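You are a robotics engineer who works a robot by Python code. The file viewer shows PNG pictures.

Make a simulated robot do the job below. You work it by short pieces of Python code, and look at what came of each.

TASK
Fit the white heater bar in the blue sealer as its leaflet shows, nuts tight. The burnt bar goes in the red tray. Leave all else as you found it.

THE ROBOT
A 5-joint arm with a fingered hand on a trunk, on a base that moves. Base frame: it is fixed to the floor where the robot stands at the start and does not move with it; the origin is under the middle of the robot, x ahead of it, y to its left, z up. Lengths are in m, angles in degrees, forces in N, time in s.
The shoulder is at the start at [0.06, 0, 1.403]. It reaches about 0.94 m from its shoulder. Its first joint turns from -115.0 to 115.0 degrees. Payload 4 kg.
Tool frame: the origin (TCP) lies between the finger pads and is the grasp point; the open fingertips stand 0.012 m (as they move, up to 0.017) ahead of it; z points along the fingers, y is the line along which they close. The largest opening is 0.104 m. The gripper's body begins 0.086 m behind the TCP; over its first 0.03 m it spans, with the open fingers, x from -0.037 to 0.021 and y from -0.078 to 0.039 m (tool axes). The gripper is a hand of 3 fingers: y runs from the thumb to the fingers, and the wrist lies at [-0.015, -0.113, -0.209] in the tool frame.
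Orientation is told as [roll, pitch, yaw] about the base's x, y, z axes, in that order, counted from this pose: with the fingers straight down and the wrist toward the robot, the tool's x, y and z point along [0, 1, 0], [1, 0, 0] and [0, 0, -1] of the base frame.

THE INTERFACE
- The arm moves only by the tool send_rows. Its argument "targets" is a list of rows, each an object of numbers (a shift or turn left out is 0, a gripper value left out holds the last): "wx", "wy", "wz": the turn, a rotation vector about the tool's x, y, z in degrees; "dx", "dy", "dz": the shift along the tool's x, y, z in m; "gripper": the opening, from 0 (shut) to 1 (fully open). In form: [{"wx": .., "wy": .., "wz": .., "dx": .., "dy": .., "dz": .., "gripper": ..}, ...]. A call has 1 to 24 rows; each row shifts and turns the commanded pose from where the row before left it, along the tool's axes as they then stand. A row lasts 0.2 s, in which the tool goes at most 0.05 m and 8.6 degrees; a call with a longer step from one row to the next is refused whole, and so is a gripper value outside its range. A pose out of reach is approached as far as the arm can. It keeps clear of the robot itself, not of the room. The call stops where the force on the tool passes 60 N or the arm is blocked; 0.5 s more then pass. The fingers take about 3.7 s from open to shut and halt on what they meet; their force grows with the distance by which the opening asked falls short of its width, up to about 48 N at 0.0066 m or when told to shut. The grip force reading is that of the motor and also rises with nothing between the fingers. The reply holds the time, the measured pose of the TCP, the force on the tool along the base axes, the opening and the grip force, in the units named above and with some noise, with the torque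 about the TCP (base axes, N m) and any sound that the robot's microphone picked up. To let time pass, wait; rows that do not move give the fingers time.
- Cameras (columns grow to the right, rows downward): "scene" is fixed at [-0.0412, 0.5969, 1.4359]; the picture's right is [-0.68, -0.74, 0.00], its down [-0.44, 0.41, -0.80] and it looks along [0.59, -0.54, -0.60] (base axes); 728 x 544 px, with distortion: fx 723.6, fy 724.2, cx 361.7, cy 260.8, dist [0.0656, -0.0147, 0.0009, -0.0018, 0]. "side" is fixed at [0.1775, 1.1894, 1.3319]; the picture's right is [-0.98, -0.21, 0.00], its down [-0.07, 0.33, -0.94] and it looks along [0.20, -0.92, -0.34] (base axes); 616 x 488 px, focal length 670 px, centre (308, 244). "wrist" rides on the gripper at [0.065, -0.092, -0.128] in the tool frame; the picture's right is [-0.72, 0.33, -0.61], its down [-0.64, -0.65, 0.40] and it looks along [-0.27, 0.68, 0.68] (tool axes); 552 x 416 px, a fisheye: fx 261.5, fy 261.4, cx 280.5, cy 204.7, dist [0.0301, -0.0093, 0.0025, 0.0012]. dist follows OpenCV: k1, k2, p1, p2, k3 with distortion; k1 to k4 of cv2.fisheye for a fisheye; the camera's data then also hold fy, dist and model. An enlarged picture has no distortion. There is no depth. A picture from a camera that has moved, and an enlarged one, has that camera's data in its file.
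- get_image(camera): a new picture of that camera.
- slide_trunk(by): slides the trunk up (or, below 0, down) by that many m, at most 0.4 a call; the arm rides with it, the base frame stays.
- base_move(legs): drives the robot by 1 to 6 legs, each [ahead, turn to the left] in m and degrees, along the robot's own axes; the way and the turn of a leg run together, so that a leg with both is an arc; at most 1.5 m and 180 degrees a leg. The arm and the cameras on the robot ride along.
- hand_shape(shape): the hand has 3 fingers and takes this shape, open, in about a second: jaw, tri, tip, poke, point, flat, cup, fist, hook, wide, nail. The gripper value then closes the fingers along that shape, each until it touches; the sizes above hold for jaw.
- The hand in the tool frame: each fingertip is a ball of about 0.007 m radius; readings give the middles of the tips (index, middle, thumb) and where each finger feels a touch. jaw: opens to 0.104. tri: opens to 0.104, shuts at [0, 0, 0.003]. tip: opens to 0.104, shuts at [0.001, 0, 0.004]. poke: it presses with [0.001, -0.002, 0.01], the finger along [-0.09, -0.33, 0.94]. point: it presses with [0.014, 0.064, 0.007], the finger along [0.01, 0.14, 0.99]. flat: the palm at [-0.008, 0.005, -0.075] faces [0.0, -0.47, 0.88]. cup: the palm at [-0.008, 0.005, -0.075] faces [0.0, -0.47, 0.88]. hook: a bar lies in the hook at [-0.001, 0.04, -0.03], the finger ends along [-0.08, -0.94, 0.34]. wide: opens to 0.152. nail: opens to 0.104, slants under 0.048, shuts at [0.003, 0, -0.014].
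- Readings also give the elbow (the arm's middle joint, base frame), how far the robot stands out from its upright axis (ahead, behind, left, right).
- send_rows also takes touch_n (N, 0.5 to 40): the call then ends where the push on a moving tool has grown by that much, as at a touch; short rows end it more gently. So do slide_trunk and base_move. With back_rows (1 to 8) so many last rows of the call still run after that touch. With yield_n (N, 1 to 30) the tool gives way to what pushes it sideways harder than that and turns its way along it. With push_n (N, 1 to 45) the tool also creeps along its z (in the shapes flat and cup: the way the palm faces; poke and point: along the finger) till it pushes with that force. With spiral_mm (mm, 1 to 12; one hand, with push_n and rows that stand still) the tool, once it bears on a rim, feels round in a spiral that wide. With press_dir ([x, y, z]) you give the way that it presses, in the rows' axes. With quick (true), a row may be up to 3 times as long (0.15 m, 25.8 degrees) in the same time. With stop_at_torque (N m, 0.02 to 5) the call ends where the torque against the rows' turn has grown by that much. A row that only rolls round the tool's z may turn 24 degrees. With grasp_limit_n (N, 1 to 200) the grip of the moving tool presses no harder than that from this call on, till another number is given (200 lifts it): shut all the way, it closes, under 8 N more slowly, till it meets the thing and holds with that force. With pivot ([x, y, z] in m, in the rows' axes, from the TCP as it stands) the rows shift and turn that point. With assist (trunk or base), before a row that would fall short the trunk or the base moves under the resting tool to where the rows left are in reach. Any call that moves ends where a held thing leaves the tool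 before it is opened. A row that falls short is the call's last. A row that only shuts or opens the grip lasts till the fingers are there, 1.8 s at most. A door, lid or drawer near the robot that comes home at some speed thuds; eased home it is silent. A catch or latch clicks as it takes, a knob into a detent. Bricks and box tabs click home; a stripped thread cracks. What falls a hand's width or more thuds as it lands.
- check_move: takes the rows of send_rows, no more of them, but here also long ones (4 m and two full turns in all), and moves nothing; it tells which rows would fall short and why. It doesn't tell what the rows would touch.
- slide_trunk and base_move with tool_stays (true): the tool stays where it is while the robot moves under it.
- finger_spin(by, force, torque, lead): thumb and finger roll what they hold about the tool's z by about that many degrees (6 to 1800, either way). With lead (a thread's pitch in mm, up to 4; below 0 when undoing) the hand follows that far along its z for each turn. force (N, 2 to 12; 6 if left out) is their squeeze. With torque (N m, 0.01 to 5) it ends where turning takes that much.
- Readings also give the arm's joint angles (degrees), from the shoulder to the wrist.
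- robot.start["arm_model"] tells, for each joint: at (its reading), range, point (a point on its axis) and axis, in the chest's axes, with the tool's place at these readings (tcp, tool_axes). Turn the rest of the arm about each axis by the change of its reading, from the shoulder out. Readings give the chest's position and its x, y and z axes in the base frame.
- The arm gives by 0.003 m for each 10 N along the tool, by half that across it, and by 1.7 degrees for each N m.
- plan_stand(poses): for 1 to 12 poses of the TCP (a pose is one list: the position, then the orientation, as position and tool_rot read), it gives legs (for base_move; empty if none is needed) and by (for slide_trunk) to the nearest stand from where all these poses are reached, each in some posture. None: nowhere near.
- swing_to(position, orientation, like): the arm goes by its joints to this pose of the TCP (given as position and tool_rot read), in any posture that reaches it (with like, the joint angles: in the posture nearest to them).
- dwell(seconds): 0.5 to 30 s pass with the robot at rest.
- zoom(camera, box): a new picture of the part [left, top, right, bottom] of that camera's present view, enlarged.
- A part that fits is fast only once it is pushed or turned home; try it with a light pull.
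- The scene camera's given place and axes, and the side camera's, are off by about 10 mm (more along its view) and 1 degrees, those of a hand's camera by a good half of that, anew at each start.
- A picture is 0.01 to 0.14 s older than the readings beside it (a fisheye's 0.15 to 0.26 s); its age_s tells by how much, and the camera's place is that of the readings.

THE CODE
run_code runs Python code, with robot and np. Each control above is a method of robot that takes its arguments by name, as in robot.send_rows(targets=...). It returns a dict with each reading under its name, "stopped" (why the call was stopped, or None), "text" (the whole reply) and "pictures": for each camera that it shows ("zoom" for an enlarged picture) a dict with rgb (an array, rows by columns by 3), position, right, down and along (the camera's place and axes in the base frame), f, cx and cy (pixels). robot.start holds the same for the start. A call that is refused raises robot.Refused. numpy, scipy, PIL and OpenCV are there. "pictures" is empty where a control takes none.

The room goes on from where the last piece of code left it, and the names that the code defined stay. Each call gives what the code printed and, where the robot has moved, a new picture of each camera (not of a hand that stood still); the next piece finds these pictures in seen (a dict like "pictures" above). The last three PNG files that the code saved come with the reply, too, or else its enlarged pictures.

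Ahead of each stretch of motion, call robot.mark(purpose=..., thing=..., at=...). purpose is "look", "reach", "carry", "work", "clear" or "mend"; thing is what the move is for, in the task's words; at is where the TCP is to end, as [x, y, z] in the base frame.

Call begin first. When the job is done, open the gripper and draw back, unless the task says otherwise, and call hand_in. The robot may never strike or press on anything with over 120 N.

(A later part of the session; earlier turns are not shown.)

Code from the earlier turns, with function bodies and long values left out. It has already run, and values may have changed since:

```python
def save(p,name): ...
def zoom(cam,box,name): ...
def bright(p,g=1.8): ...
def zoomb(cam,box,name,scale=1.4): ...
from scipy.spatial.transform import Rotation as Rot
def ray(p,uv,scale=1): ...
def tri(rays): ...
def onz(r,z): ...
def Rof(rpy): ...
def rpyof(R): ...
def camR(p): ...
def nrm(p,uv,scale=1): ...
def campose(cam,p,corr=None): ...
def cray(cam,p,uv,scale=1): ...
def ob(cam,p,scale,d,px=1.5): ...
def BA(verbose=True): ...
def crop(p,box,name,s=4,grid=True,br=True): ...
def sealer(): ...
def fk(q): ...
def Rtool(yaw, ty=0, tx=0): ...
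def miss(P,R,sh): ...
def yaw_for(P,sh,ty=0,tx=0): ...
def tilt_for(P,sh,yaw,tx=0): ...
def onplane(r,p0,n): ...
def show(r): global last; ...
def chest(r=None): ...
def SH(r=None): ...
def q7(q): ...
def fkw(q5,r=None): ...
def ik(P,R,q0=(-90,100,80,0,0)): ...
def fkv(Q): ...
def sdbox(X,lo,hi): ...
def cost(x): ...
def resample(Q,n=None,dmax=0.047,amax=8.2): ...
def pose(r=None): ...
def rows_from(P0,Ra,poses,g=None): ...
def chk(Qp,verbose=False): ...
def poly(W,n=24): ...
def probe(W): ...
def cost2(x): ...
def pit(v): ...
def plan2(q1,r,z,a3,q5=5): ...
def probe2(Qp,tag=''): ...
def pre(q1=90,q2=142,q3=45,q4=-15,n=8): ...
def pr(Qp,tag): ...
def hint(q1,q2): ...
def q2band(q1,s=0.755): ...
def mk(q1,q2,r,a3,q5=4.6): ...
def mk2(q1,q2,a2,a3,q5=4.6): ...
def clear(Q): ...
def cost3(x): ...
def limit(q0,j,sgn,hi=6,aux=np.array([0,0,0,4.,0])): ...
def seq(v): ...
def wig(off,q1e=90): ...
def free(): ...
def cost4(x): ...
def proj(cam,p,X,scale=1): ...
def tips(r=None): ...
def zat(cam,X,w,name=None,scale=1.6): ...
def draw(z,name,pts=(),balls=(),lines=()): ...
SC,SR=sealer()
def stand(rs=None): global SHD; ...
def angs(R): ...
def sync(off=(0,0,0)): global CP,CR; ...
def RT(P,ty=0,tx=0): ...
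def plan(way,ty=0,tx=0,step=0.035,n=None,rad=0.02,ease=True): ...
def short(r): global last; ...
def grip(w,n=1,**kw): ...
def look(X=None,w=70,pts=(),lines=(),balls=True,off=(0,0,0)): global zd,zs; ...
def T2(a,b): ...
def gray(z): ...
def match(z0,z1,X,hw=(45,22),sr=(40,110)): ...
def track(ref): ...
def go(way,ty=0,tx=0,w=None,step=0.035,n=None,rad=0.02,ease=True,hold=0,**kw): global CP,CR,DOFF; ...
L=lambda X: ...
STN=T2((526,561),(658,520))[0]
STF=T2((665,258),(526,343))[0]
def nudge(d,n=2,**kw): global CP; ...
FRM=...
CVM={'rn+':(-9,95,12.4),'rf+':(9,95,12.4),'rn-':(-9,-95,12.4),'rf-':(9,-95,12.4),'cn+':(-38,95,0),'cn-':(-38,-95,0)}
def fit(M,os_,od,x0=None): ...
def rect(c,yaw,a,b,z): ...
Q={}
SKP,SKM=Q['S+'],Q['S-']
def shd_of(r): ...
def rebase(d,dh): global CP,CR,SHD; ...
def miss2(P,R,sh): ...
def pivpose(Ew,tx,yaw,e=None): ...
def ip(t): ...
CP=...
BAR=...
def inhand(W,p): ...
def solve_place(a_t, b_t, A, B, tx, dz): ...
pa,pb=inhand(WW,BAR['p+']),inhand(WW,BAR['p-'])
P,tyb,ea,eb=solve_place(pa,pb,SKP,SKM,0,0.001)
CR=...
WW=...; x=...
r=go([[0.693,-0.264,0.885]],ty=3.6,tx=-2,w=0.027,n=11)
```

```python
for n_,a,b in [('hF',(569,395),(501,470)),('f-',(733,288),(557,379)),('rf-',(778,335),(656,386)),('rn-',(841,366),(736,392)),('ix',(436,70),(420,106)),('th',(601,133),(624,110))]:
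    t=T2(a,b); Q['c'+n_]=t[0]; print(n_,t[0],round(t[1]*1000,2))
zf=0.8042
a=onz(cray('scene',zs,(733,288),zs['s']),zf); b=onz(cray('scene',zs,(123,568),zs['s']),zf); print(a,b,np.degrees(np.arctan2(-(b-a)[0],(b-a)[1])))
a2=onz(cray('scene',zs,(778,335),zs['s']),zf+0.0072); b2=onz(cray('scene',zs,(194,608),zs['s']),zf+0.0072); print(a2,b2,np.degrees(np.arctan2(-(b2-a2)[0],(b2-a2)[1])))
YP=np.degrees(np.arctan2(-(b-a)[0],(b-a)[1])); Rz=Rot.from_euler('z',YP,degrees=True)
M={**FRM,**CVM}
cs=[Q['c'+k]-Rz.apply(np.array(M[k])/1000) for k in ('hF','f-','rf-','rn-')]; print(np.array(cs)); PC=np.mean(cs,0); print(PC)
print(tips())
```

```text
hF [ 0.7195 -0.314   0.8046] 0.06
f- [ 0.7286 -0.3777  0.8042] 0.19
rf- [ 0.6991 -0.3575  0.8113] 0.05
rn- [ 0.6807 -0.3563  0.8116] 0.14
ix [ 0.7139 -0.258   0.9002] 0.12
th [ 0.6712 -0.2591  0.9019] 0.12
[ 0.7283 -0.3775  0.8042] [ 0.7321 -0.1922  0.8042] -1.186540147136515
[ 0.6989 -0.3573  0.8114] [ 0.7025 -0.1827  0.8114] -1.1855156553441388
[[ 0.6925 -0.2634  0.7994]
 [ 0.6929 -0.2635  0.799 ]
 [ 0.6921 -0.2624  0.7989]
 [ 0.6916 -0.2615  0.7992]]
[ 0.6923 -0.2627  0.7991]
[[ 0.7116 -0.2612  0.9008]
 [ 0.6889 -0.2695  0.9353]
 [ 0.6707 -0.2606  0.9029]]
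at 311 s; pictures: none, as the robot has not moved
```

```python
GP=CP+[0.001,-0.0015,-0.0874]
robot.mark(purpose='reach',thing='brown cover and metal frame',at=GP.tolist())
r=go([GP+[0,0,0.009]],ty=4.1,tx=-2.5,n=6,hold=1)
look([0.69,-0.275,0.82],w=65,balls=False)
```

```text
time_s: 312.9 | position: [0.6932, -0.2657, 0.8076] | tool_rot: [-4.0, 2.1, 1.4] | contact_force: [-0.8, -0.1, -0.8] | torque: [0.01, -0.02, -0.03] | opening: 0.0274 | grasp_force: 0.1 | fingertips: [[0.0012, 0.0202, -0.0137], [-0.0089, -0.0034, -0.0472], [0.0024, -0.0208, -0.0151]] | joint angles: [-83.2, 94.0, 0.0, 66.0, 0.0, -15.2, -7.0]
  read-cmd [-0.8 -0.2  1. ] [-0.27 -0.1   0.39]
at 313 s; pictures: scene, wrist, side, z1.png, z2.png
```

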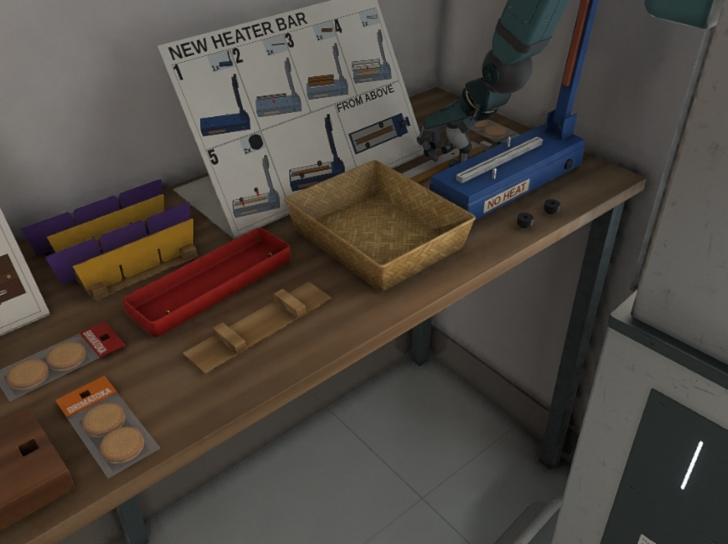

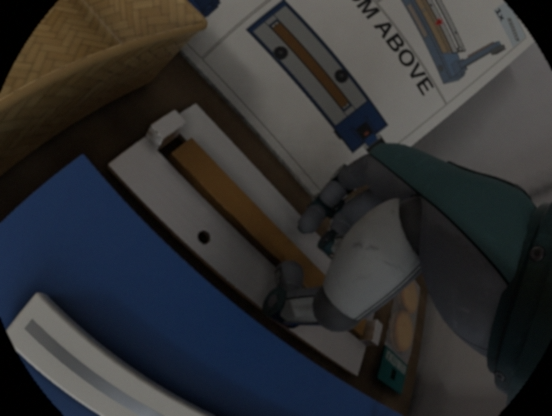

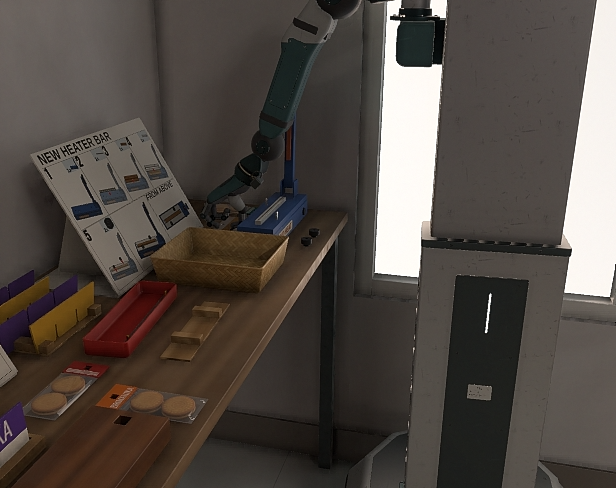

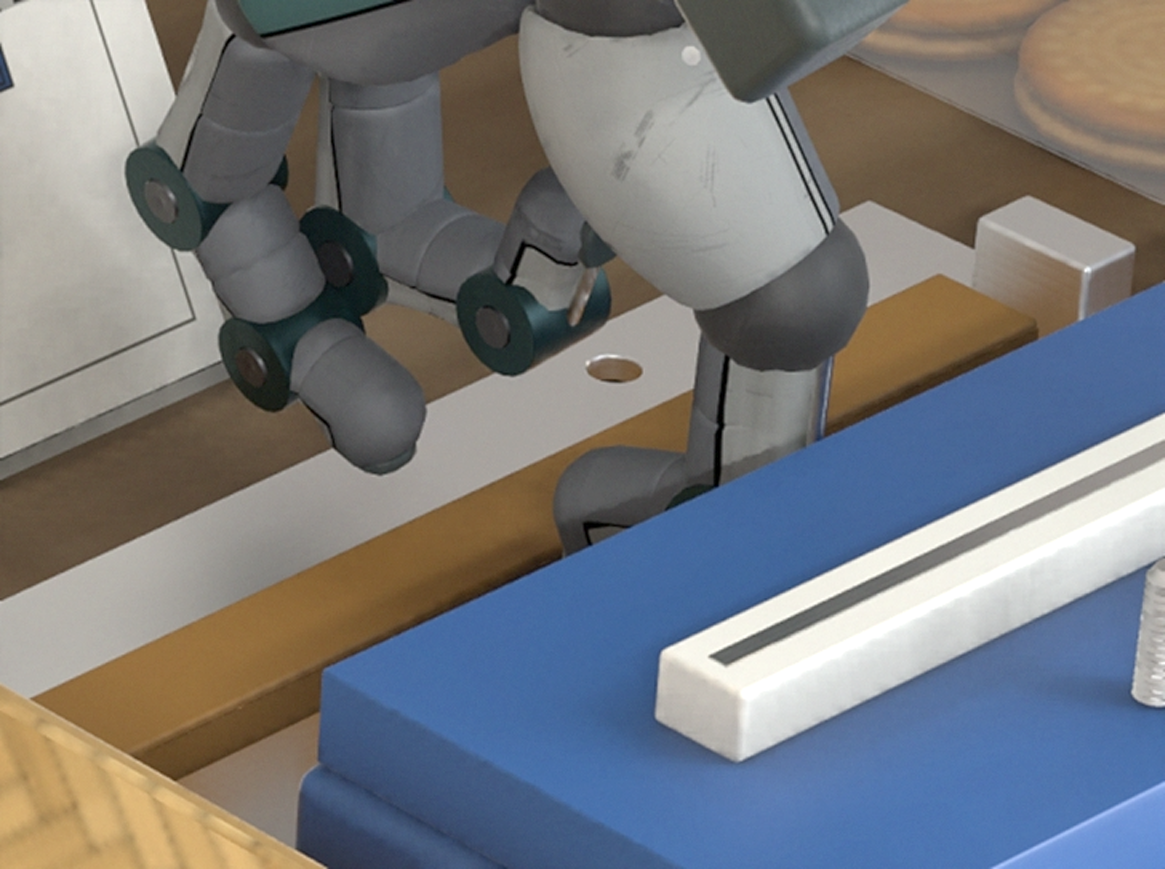

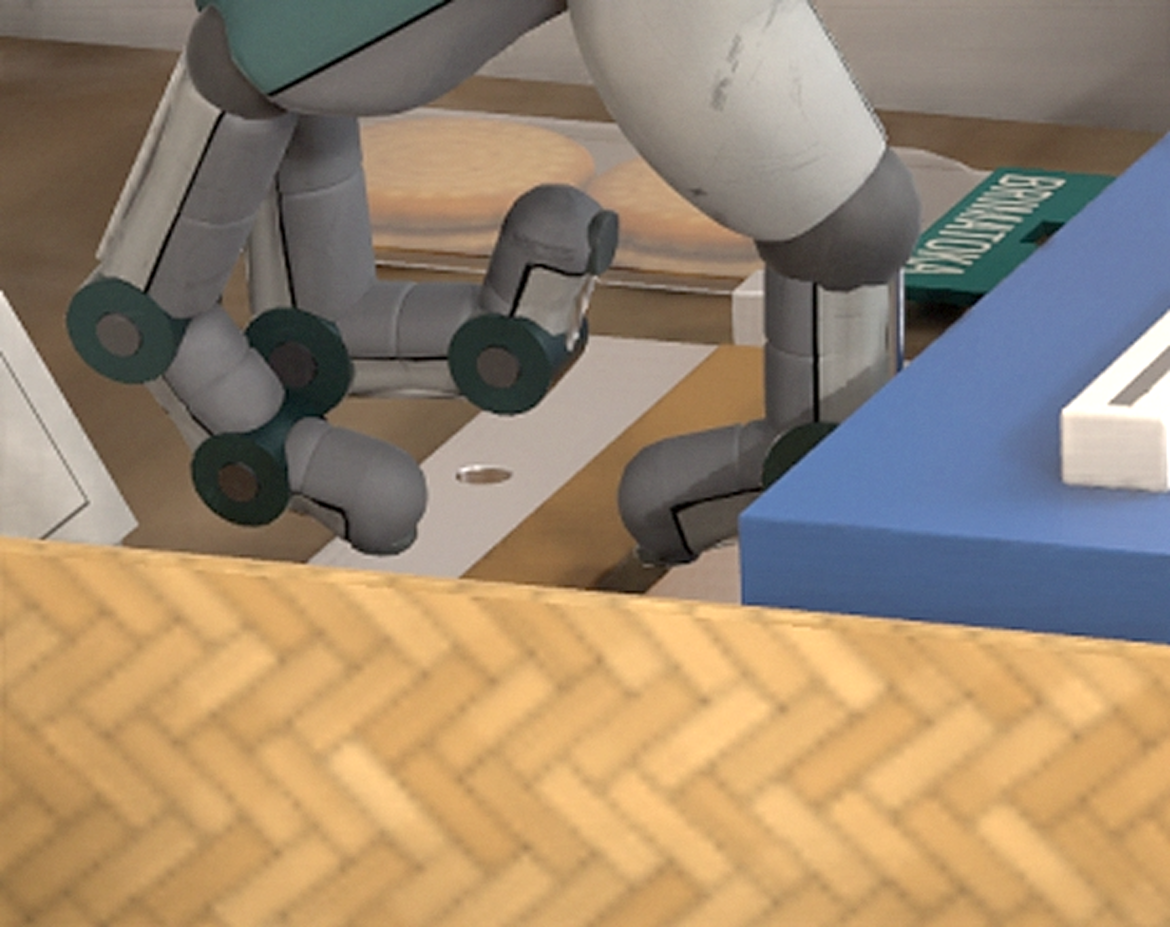

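```python
ix=T2((372,408),(373,495))[0]; th=T2((615,507),(677,499))[0]; print(ix,th)
m=(ix+th)/2; b_t=np.array([0.0018,-0.0003,-0.0144])
off=m-(CP+CR@b_t); print('cam-cmd',off)
want=np.array([0.6933,-0.2601,0.7991+0.0143])
P=CP.copy()
for _ in range(3): P=want-off-RT(P,4.1,0)@b_t
print(P-CP)
assert np.abs((P-CP)[:2]).max()<0.003
r=go([P+[0,0,0.004],P],ty=4.1,tx=0,n=4,rad=0.002); CP=P.copy(); CR=RT(CP,4.1,0)
r=grip(0.0,grasp_limit_n=35,push_n=3)
look([0.69,-0.275,0.82],w=65,balls=False)
```

```text
[ 0.7157 -0.26    0.8194] [ 0.6736 -0.2613  0.8216]
cam-cmd [ 0.0004  0.002  -0.0003]
[-0.0008  0.0006 -0.0071]
time_s: 314.0 | position: [0.6919, -0.2645, 0.8017] | tool_rot: [-4.2, -0.4, 1.6] | contact_force: [0.6, 0.4, 0.8] | torque: [-0.03, -0.04, 0.02] | opening: 0.0274 | grasp_force: 0.1 | fingertips: [[0.0012, 0.0202, -0.0137], [-0.0089, -0.0034, -0.0472], [0.0024, -0.0208, -0.0151]] | joint angles: [-83.3, 95.3, 0.0, 66.3, 0.0, -19.2, -7.0]
  read-cmd [-1.3  0.4  2.2] [0.25 0.1  0.4 ]
time_s: 315.7 | position: [0.6924, -0.264, 0.8023] | tool_rot: [-4.3, -0.4, 1.6] | contact_force: [-2.6, 0.2, 4.7] | torque: [0.03, 0.02, 0.0] | opening: 0.0114 | grasp_force: 35.4 | fingertips: [[0.004, 0.0129, -0.0128], [-0.009, -0.0044, -0.0553], [0.0022, -0.0149, -0.0151]] | touch: [[0.0004, 0.0083, -0.0084], -, [-0.0011, -0.0095, -0.008]] | joint angles: [-83.3, 95.2, 0.0, 66.3, 0.0, -19.1, -7.0]
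at 316 s; pictures: scene, wrist, side, z1.png, z2.png
```

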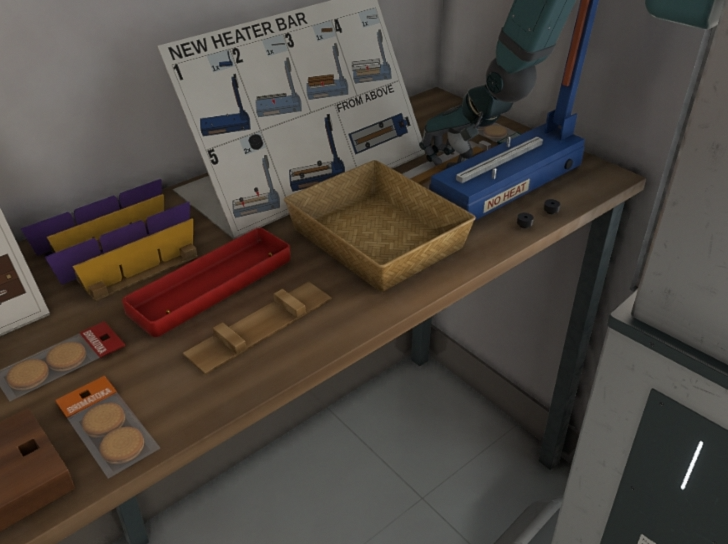

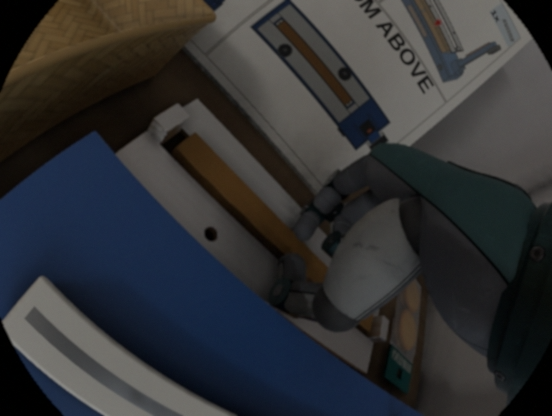

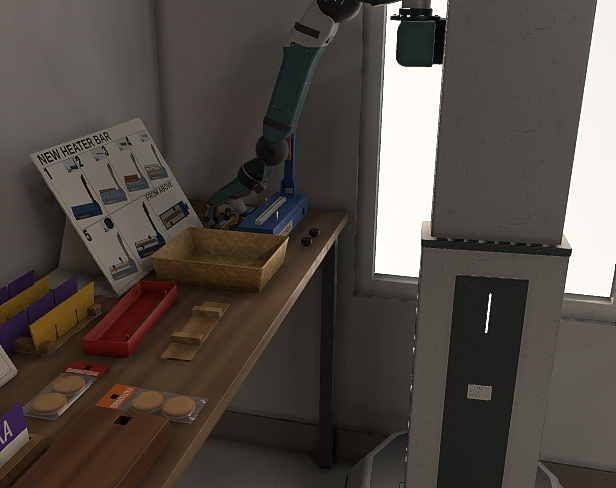

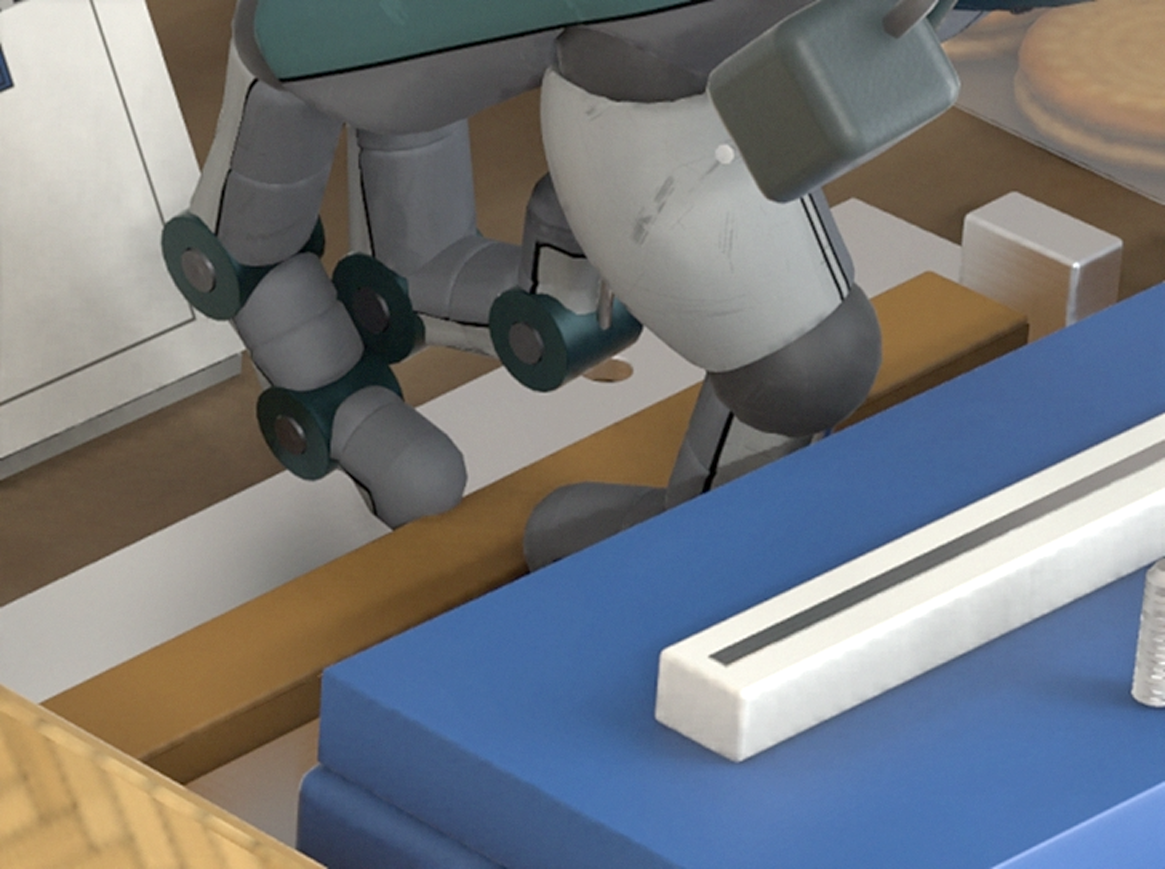

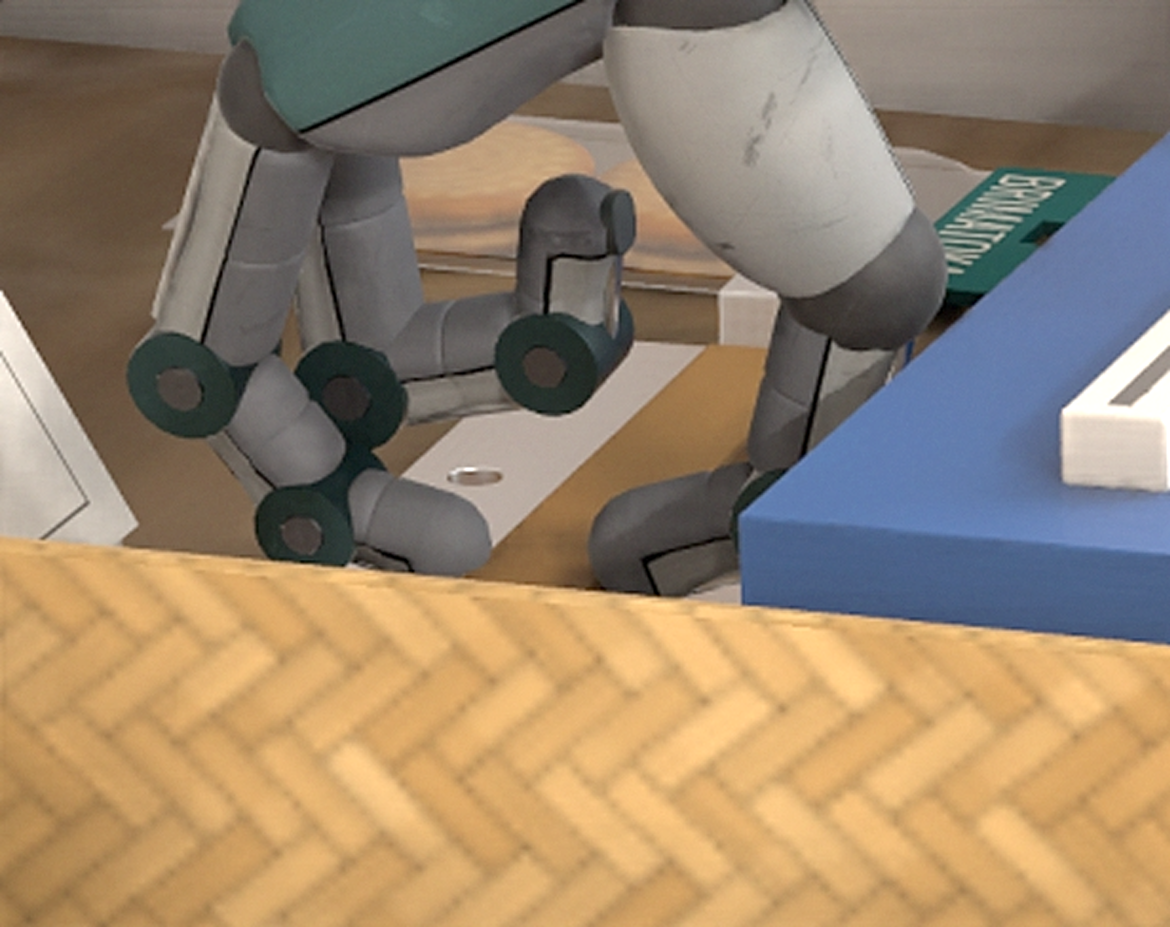

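```python
CP[2]-=0.0005; CR=RT(CP,4.1,0)
robot.mark(purpose='carry',thing='brown cover and metal frame',at=[0.585,-0.279,0.859])
r=go([CP+[0,0,0.022]],ty=4.1,tx=0,n=4)
look([0.69,-0.27,0.83],w=125,balls=False)
```

```text
time_s: 317.0 | position: [0.6917, -0.2651, 0.8215] | tool_rot: [-4.3, -0.4, 1.6] | contact_force: [-0.4, 0.8, -3.1] | torque: [0.01, 0.0, -0.01] | opening: 0.0103 | grasp_force: 35.5 | fingertips: [[0.0035, 0.0131, -0.0136], [-0.009, -0.0031, -0.0577], [0.0026, -0.0143, -0.0137]] | touch: [[-0.0007, 0.0081, -0.0071], -, [-0.0004, -0.01, -0.0073]] | joint angles: [-83.3, 91.6, 0.0, 70.7, 0.0, -19.8, -7.0]
  read-cmd [-1.5 -0.2  0.5] [0.25 0.2  0.4 ]
at 317 s; pictures: scene, wrist, side, z1.png, z2.png
```

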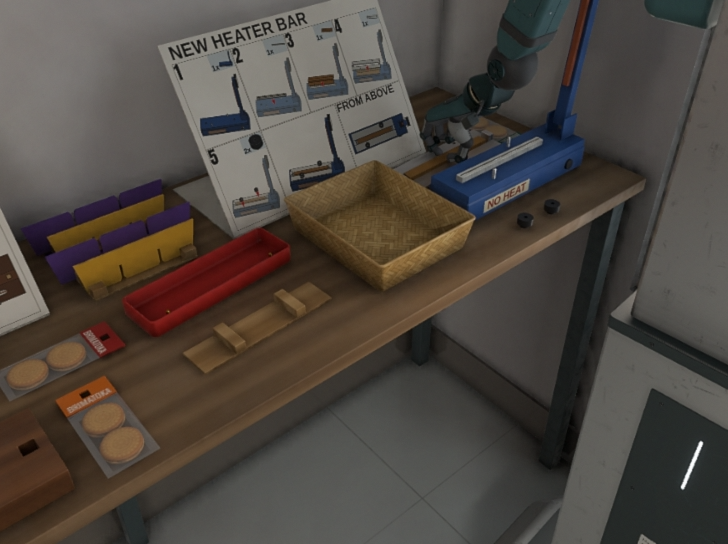

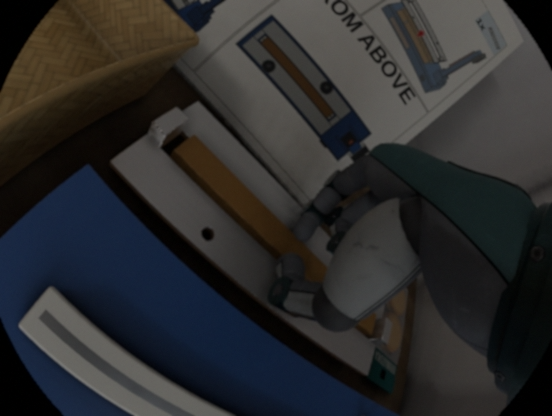

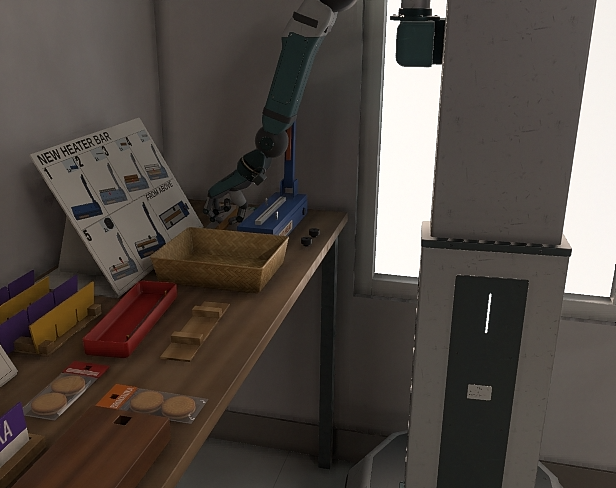

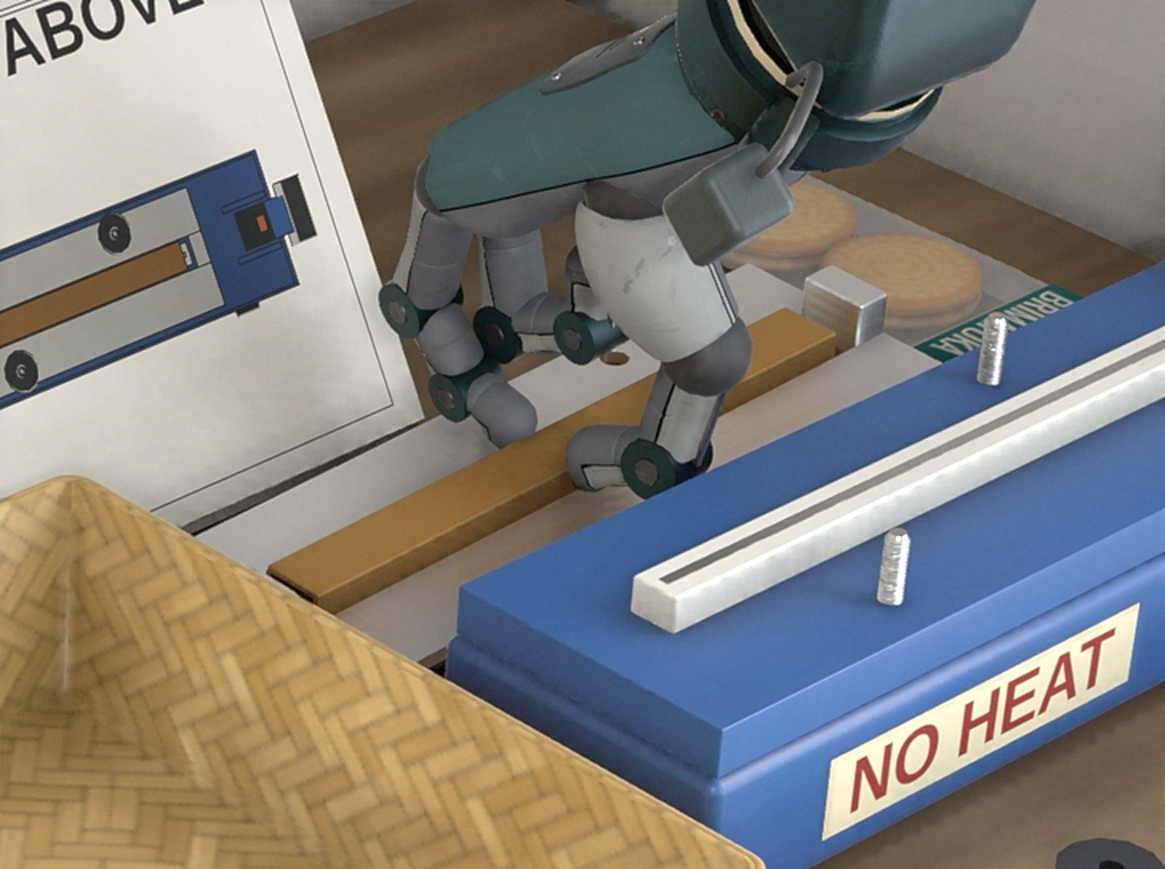

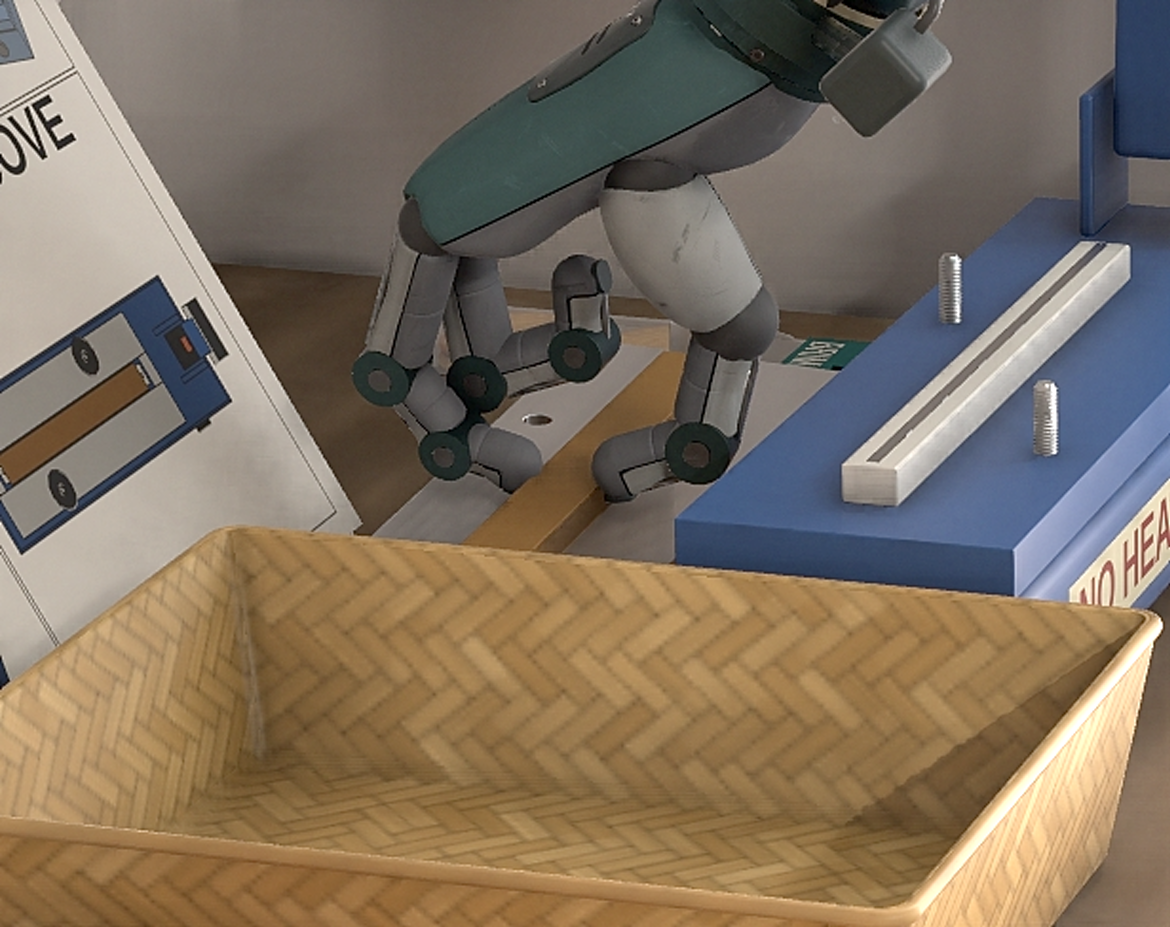

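```python
r=go([[CP[0],CP[1],0.906],[0.585,-0.2785,0.902],[0.585,-0.2785,0.893]],ty=4.8,tx=-2.5,n=15,rad=0.02,hold=1)
look(SC+np.array([0,0,0.025]),w=110,balls=False)
```

```text
time_s: 320.4 | position: [0.584, -0.2786, 0.8922] | tool_rot: [-4.9, 1.9, 0.3] | contact_force: [0.3, 0.3, -2.2] | torque: [0.04, -0.05, 0.0] | opening: 0.0097 | grasp_force: 34.8 | fingertips: [[0.0035, 0.0131, -0.0136], [-0.009, -0.0031, -0.0577], [0.0026, -0.0143, -0.0137]] | touch: [[-0.0001, 0.0079, -0.0071], -, [-0.0004, -0.0102, -0.0066]] | joint angles: [-80.9, 74.2, 0.0, 104.4, 0.0, -34.0, -8.5]
  read-cmd [-1.  -0.1 -0.8] [-0.01  0.1   0.59]
at 320 s; pictures: scene, wrist, side, z1.png, z2.png
```

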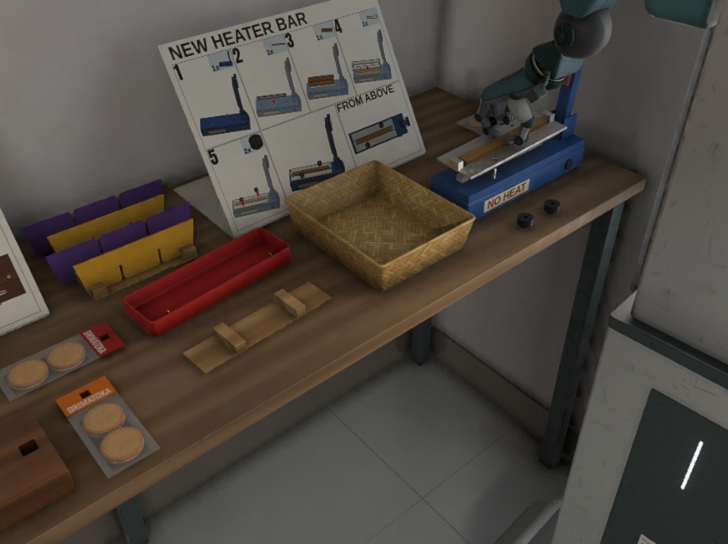

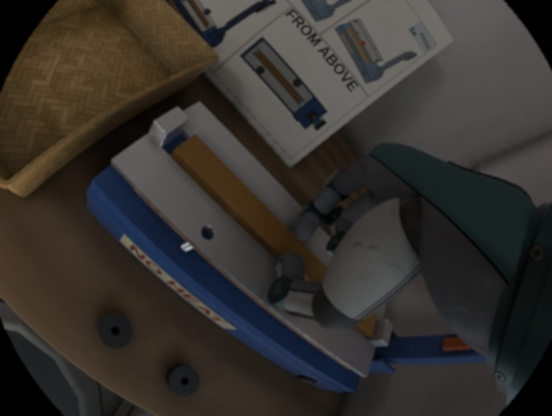

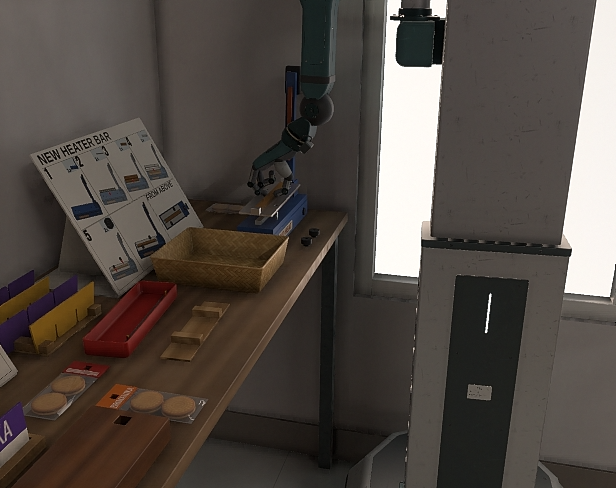

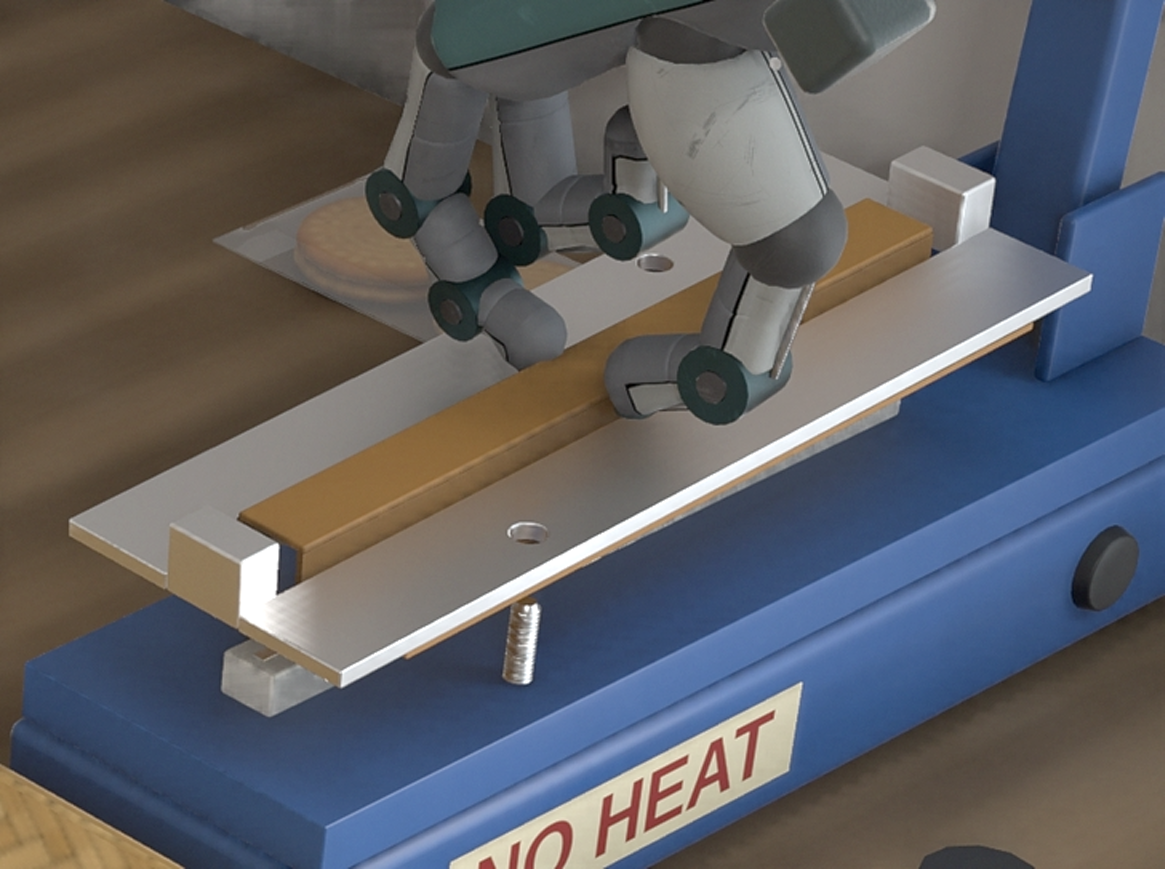

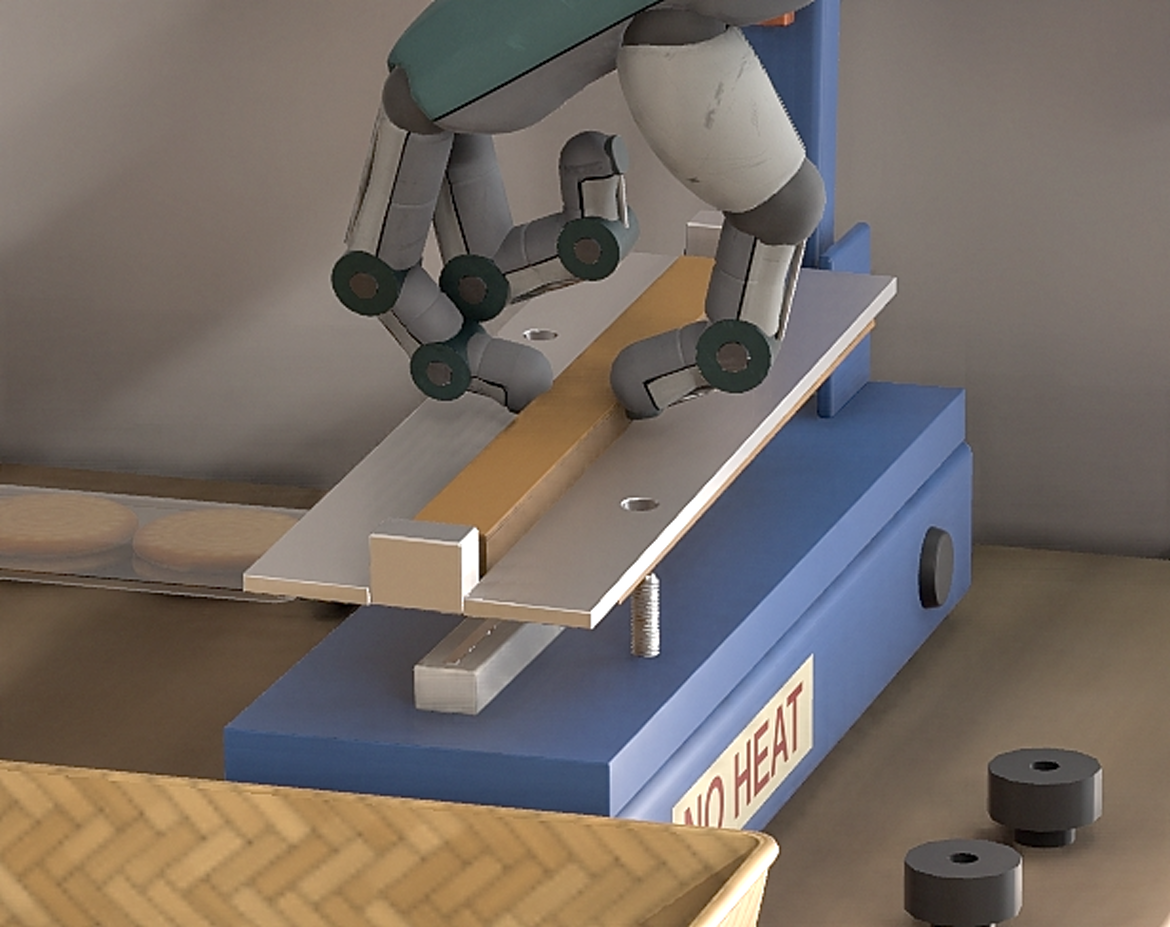

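```python
x,WF=fit(FRM,{'n+':(341,674),'f+':(69,520),'n-':(1091,274),'hN':(528,533),'hF':(655,263)},{'n+':(591,613),'f+':(244,574),'n-':(896,278),'hF':(540,334),'hN':(639,504)})
xc,WC=fit(CVM,{'rf+':(239,514),'rn+':(301,548),'rf-':(868,198),'rn-':(932,228),'cn+':(407,658),'cn-':(1032,330)},{'rf-':(680,255),'cn+':(621,604),'cn-':(875,326)},x0=x)
print('frame holes',L(WF((-28,50,1.5))),L(WF((28,-50,1.5))))
print('cover holes',L(WC((-28,50,0))),L(WC((28,-50,0))))
print(L(STN),L(STF))
ha,hb=inhand(WF,(-28,50,0)),inhand(WF,(28,-50,0))
for tx in (-2.5,-4,-6): print(tx,solve_place(ha,hb,STN,STF,tx,0.007))
```

```text
fit xyz [-0.3  1.1 31.9] yaw,pitch,roll [-1.   -3.28 -0.99] max res 0.26
fit xyz [-0.8  1.4 31.6] yaw,pitch,roll [-1.03 -3.03 -0.65] max res 0.32
frame holes [-27.5  51.6  30.1] [ 26.8 -49.2  36.7]
cover holes [-27.8  51.9  28.7] [ 26.3 -49.   34.6]
[-28.1  50.8  18.4] [ 28.  -49.6  18.1]
-2.5 (array([ 0.5853, -0.2789,  0.8863]), 5.395402539098029, array([ 0.1506, -0.2931,  2.9913]), array([-0.1506,  0.2931, 11.0087]))
-4 (array([ 0.5854, -0.2789,  0.8863]), 5.1439730814884, array([ 0.1265, -0.2462,  3.8665]), array([-0.1265,  0.2462, 10.1335]))
-6 (array([ 0.5855, -0.279 ,  0.8863]), 4.826052955618958, array([ 0.1042, -0.2027,  5.0171]), array([-0.1042,  0.2027,  8.9829]))
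at 320 s; pictures: none, as the robot has not moved
```

```python
ha=(inhand(WF,(-28,50,0))+inhand(WC,(-28,50,0)))/2; hb=(inhand(WF,(28,-50,0))+inhand(WC,(28,-50,0)))/2
TXP=-4.5
P,typ,ea,eb=solve_place(ha,hb,STN,STF,TXP,0.005); print(P,typ,ea,eb)
r=go([P],ty=typ,tx=TXP,n=4,hold=1)
look(SC+np.array([0,0,0.02]),w=105,balls=False)
```

```text
[ 0.5856 -0.2791  0.8844] 5.0897113354695325 [ 0.1165 -0.2268  2.3238] [-0.1165  0.2268  7.6762]
time_s: 321.7 | position: [0.584, -0.2784, 0.8835] | tool_rot: [-5.1, 3.9, 1.1] | contact_force: [0.1, 1.0, -0.2] | torque: [0.02, 0.0, 0.0] | opening: 0.0096 | grasp_force: 35.4 | fingertips: [[0.0035, 0.0131, -0.0136], [-0.009, -0.0031, -0.0577], [0.0026, -0.0143, -0.0137]] | touch: [[0.0, 0.0077, -0.0075], -, [0.0002, -0.01, -0.007]] | joint angles: [-80.9, 75.3, 0.0, 102.1, 0.0, -30.9, -9.4]
  read-cmd [-1.6  0.7 -0.9] [-0.03 -0.    0.58]
at 322 s; pictures: scene, wrist, side, z1.png, z2.png
```

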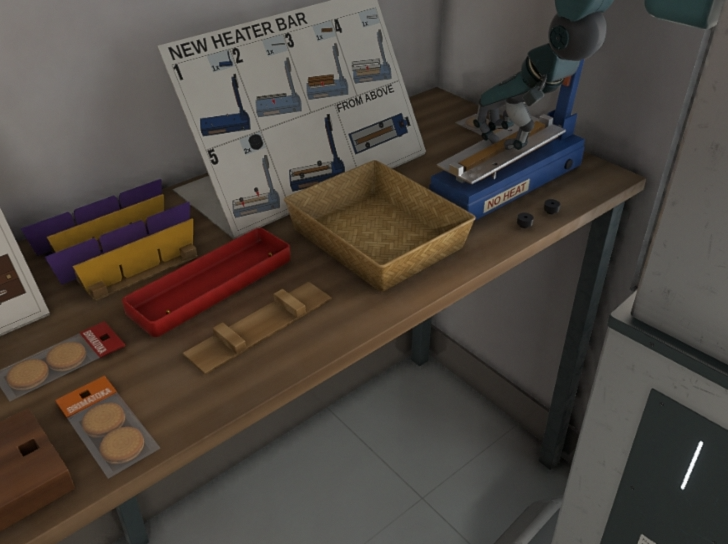

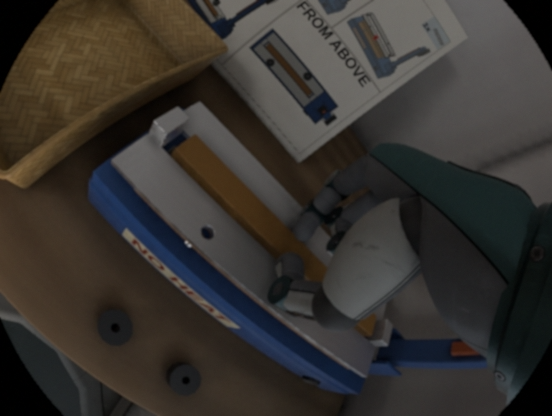

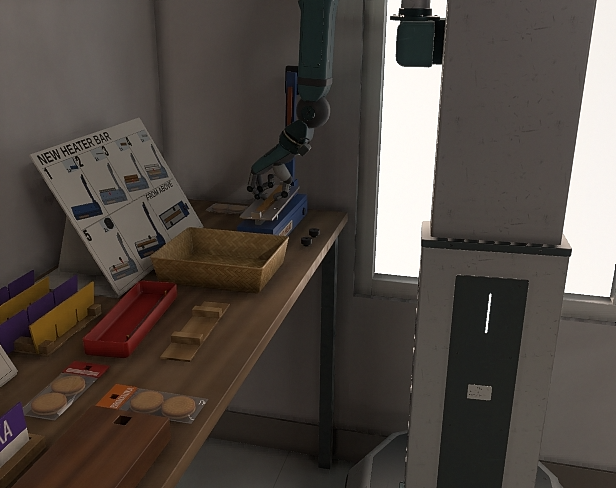

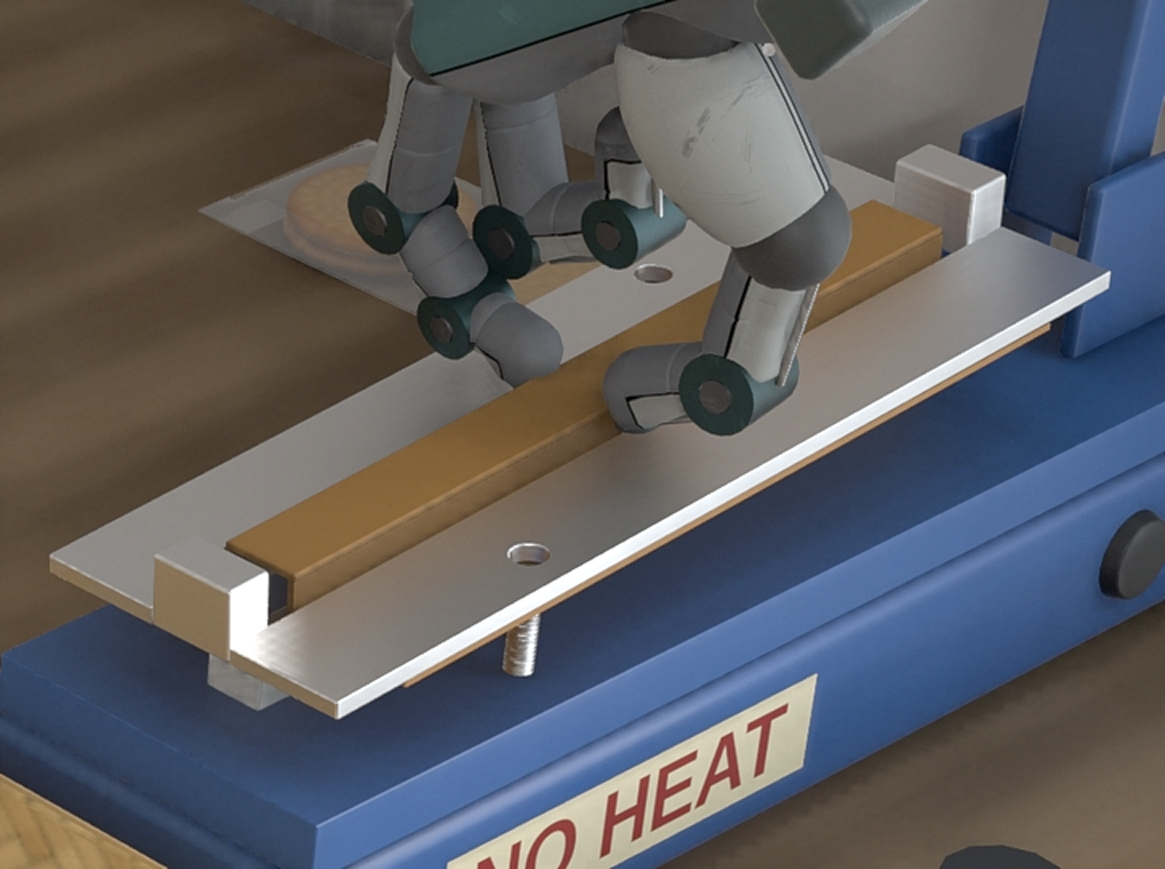

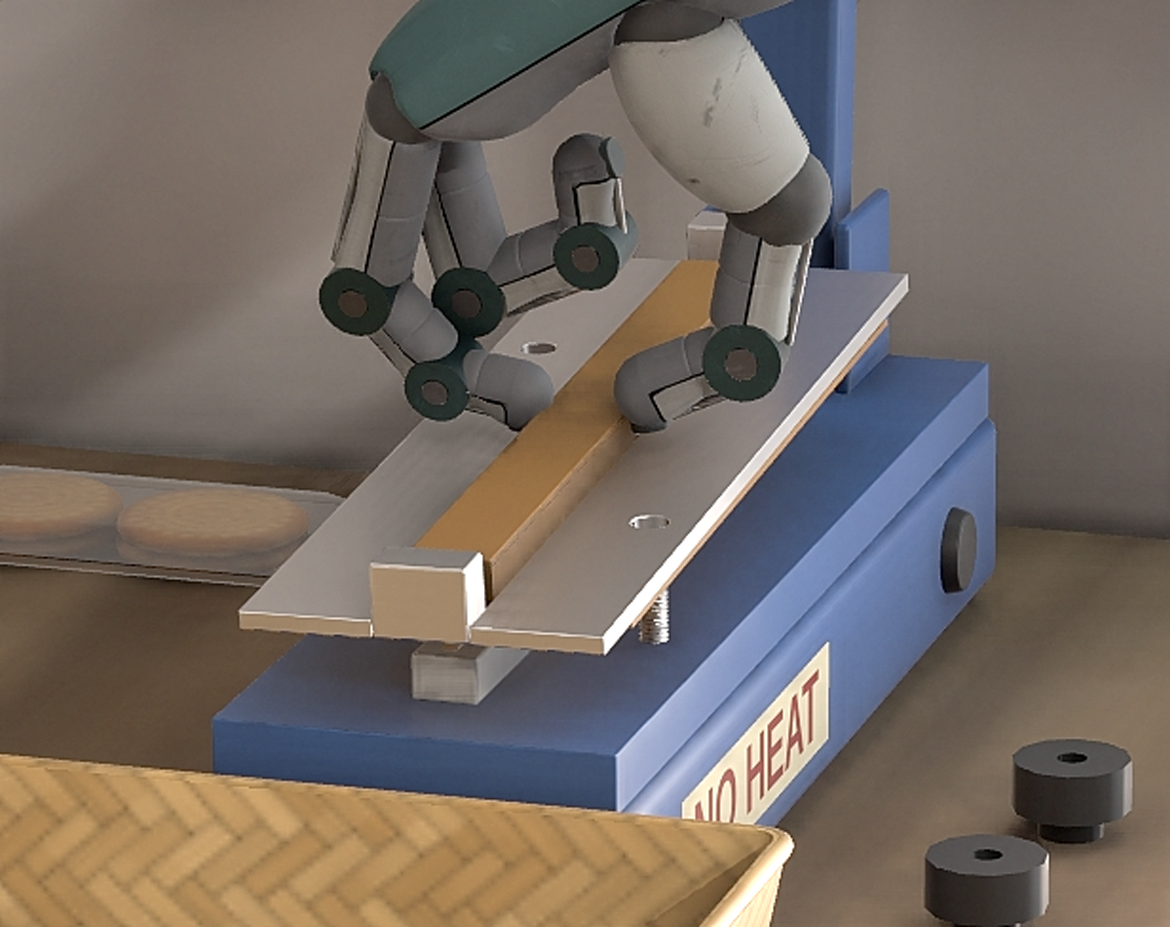

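```python
x,WF=fit(FRM,{'n+':(337,705),'f+':(50,555),'n-':(1110,272),'hN':(528,554),'hF':(654,273)},{'n+':(603,638),'f+':(240,612),'n-':(907,274),'hF':(538,348),'hN':(649,521)})
xc,WC=fit(CVM,{'rf+':(226,543),'rn+':(292,577),'rf-':(873,199),'rn-':(941,228),'cn+':(406,687),'cn-':(1049,329)},{'rf-':(681,261),'cn+':(634,628),'cn-':(887,324)},x0=x)
print('frame holes',L(WF((-28,50,1.5))),L(WF((28,-50,1.5))))
print('cover holes',L(WC((-28,50,0))),L(WC((28,-50,0))))
ha=(inhand(WF,(-28,50,0))+inhand(WC,(-28,50,0)))/2; hb=(inhand(WF,(28,-50,0))+inhand(WC,(28,-50,0)))/2
P,typ,ea,eb=solve_place(ha,hb,STN,STF,TXP,0.0035); print(P-CP,typ,ea,eb)
assert np.abs((P-CP)[:2]).max()<0.001
robot.mark(purpose='carry',thing='brown cover and metal frame',at=(P-[0,0,0.0218]).tolist())
r=go([P,P-[0,0,0.009]],ty=typ,tx=TXP,n=5,rad=0.0005,touch_n=3)
if r['stopped']: CP[:2]=P[:2]; CR=RT(CP,typ,TXP)
look(SC+np.array([0,0,0.02]),w=105,balls=False)
```

```text
fit xyz [ 0.3 -0.1 22.7] yaw,pitch,roll [-0.23 -3.72  1.04] max res 0.44
fit xyz [ 0.   0.1 22.3] yaw,pitch,roll [-0.25 -3.54  1.7 ] max res 0.28
frame holes [-27.4  50.   21.5] [ 28.2 -50.   27. ]
cover holes [-27.7  50.2  20. ] [ 27.8 -49.9  24.5]
[-0.0002  0.0006 -0.0008] 5.1468433249408445 [ 0.1166 -0.2269  0.8227] [-0.1166  0.2269  6.1773]
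time_s: 323.1 | position: [0.5848, -0.2788, 0.8735] | tool_rot: [-5.1, 3.9, 1.1] | contact_force: [-0.5, 1.0, -2.6] | torque: [-0.03, 0.02, 0.03] | opening: 0.0096 | grasp_force: 34.9 | fingertips: [[0.0035, 0.0131, -0.0136], [-0.009, -0.0031, -0.0577], [0.0026, -0.0143, -0.0137]] | touch: [[-0.0008, 0.0079, -0.0071], -, [0.0001, -0.0097, -0.0069]] | joint angles: [-80.9, 76.8, 0.0, 100.8, 0.0, -31.2, -9.4]
  read-cmd [-0.6 -0.3 -1.2] [-0.19 -0.06  0.58]
at 323 s; pictures: scene, wrist, side, z1.png, z2.png
```

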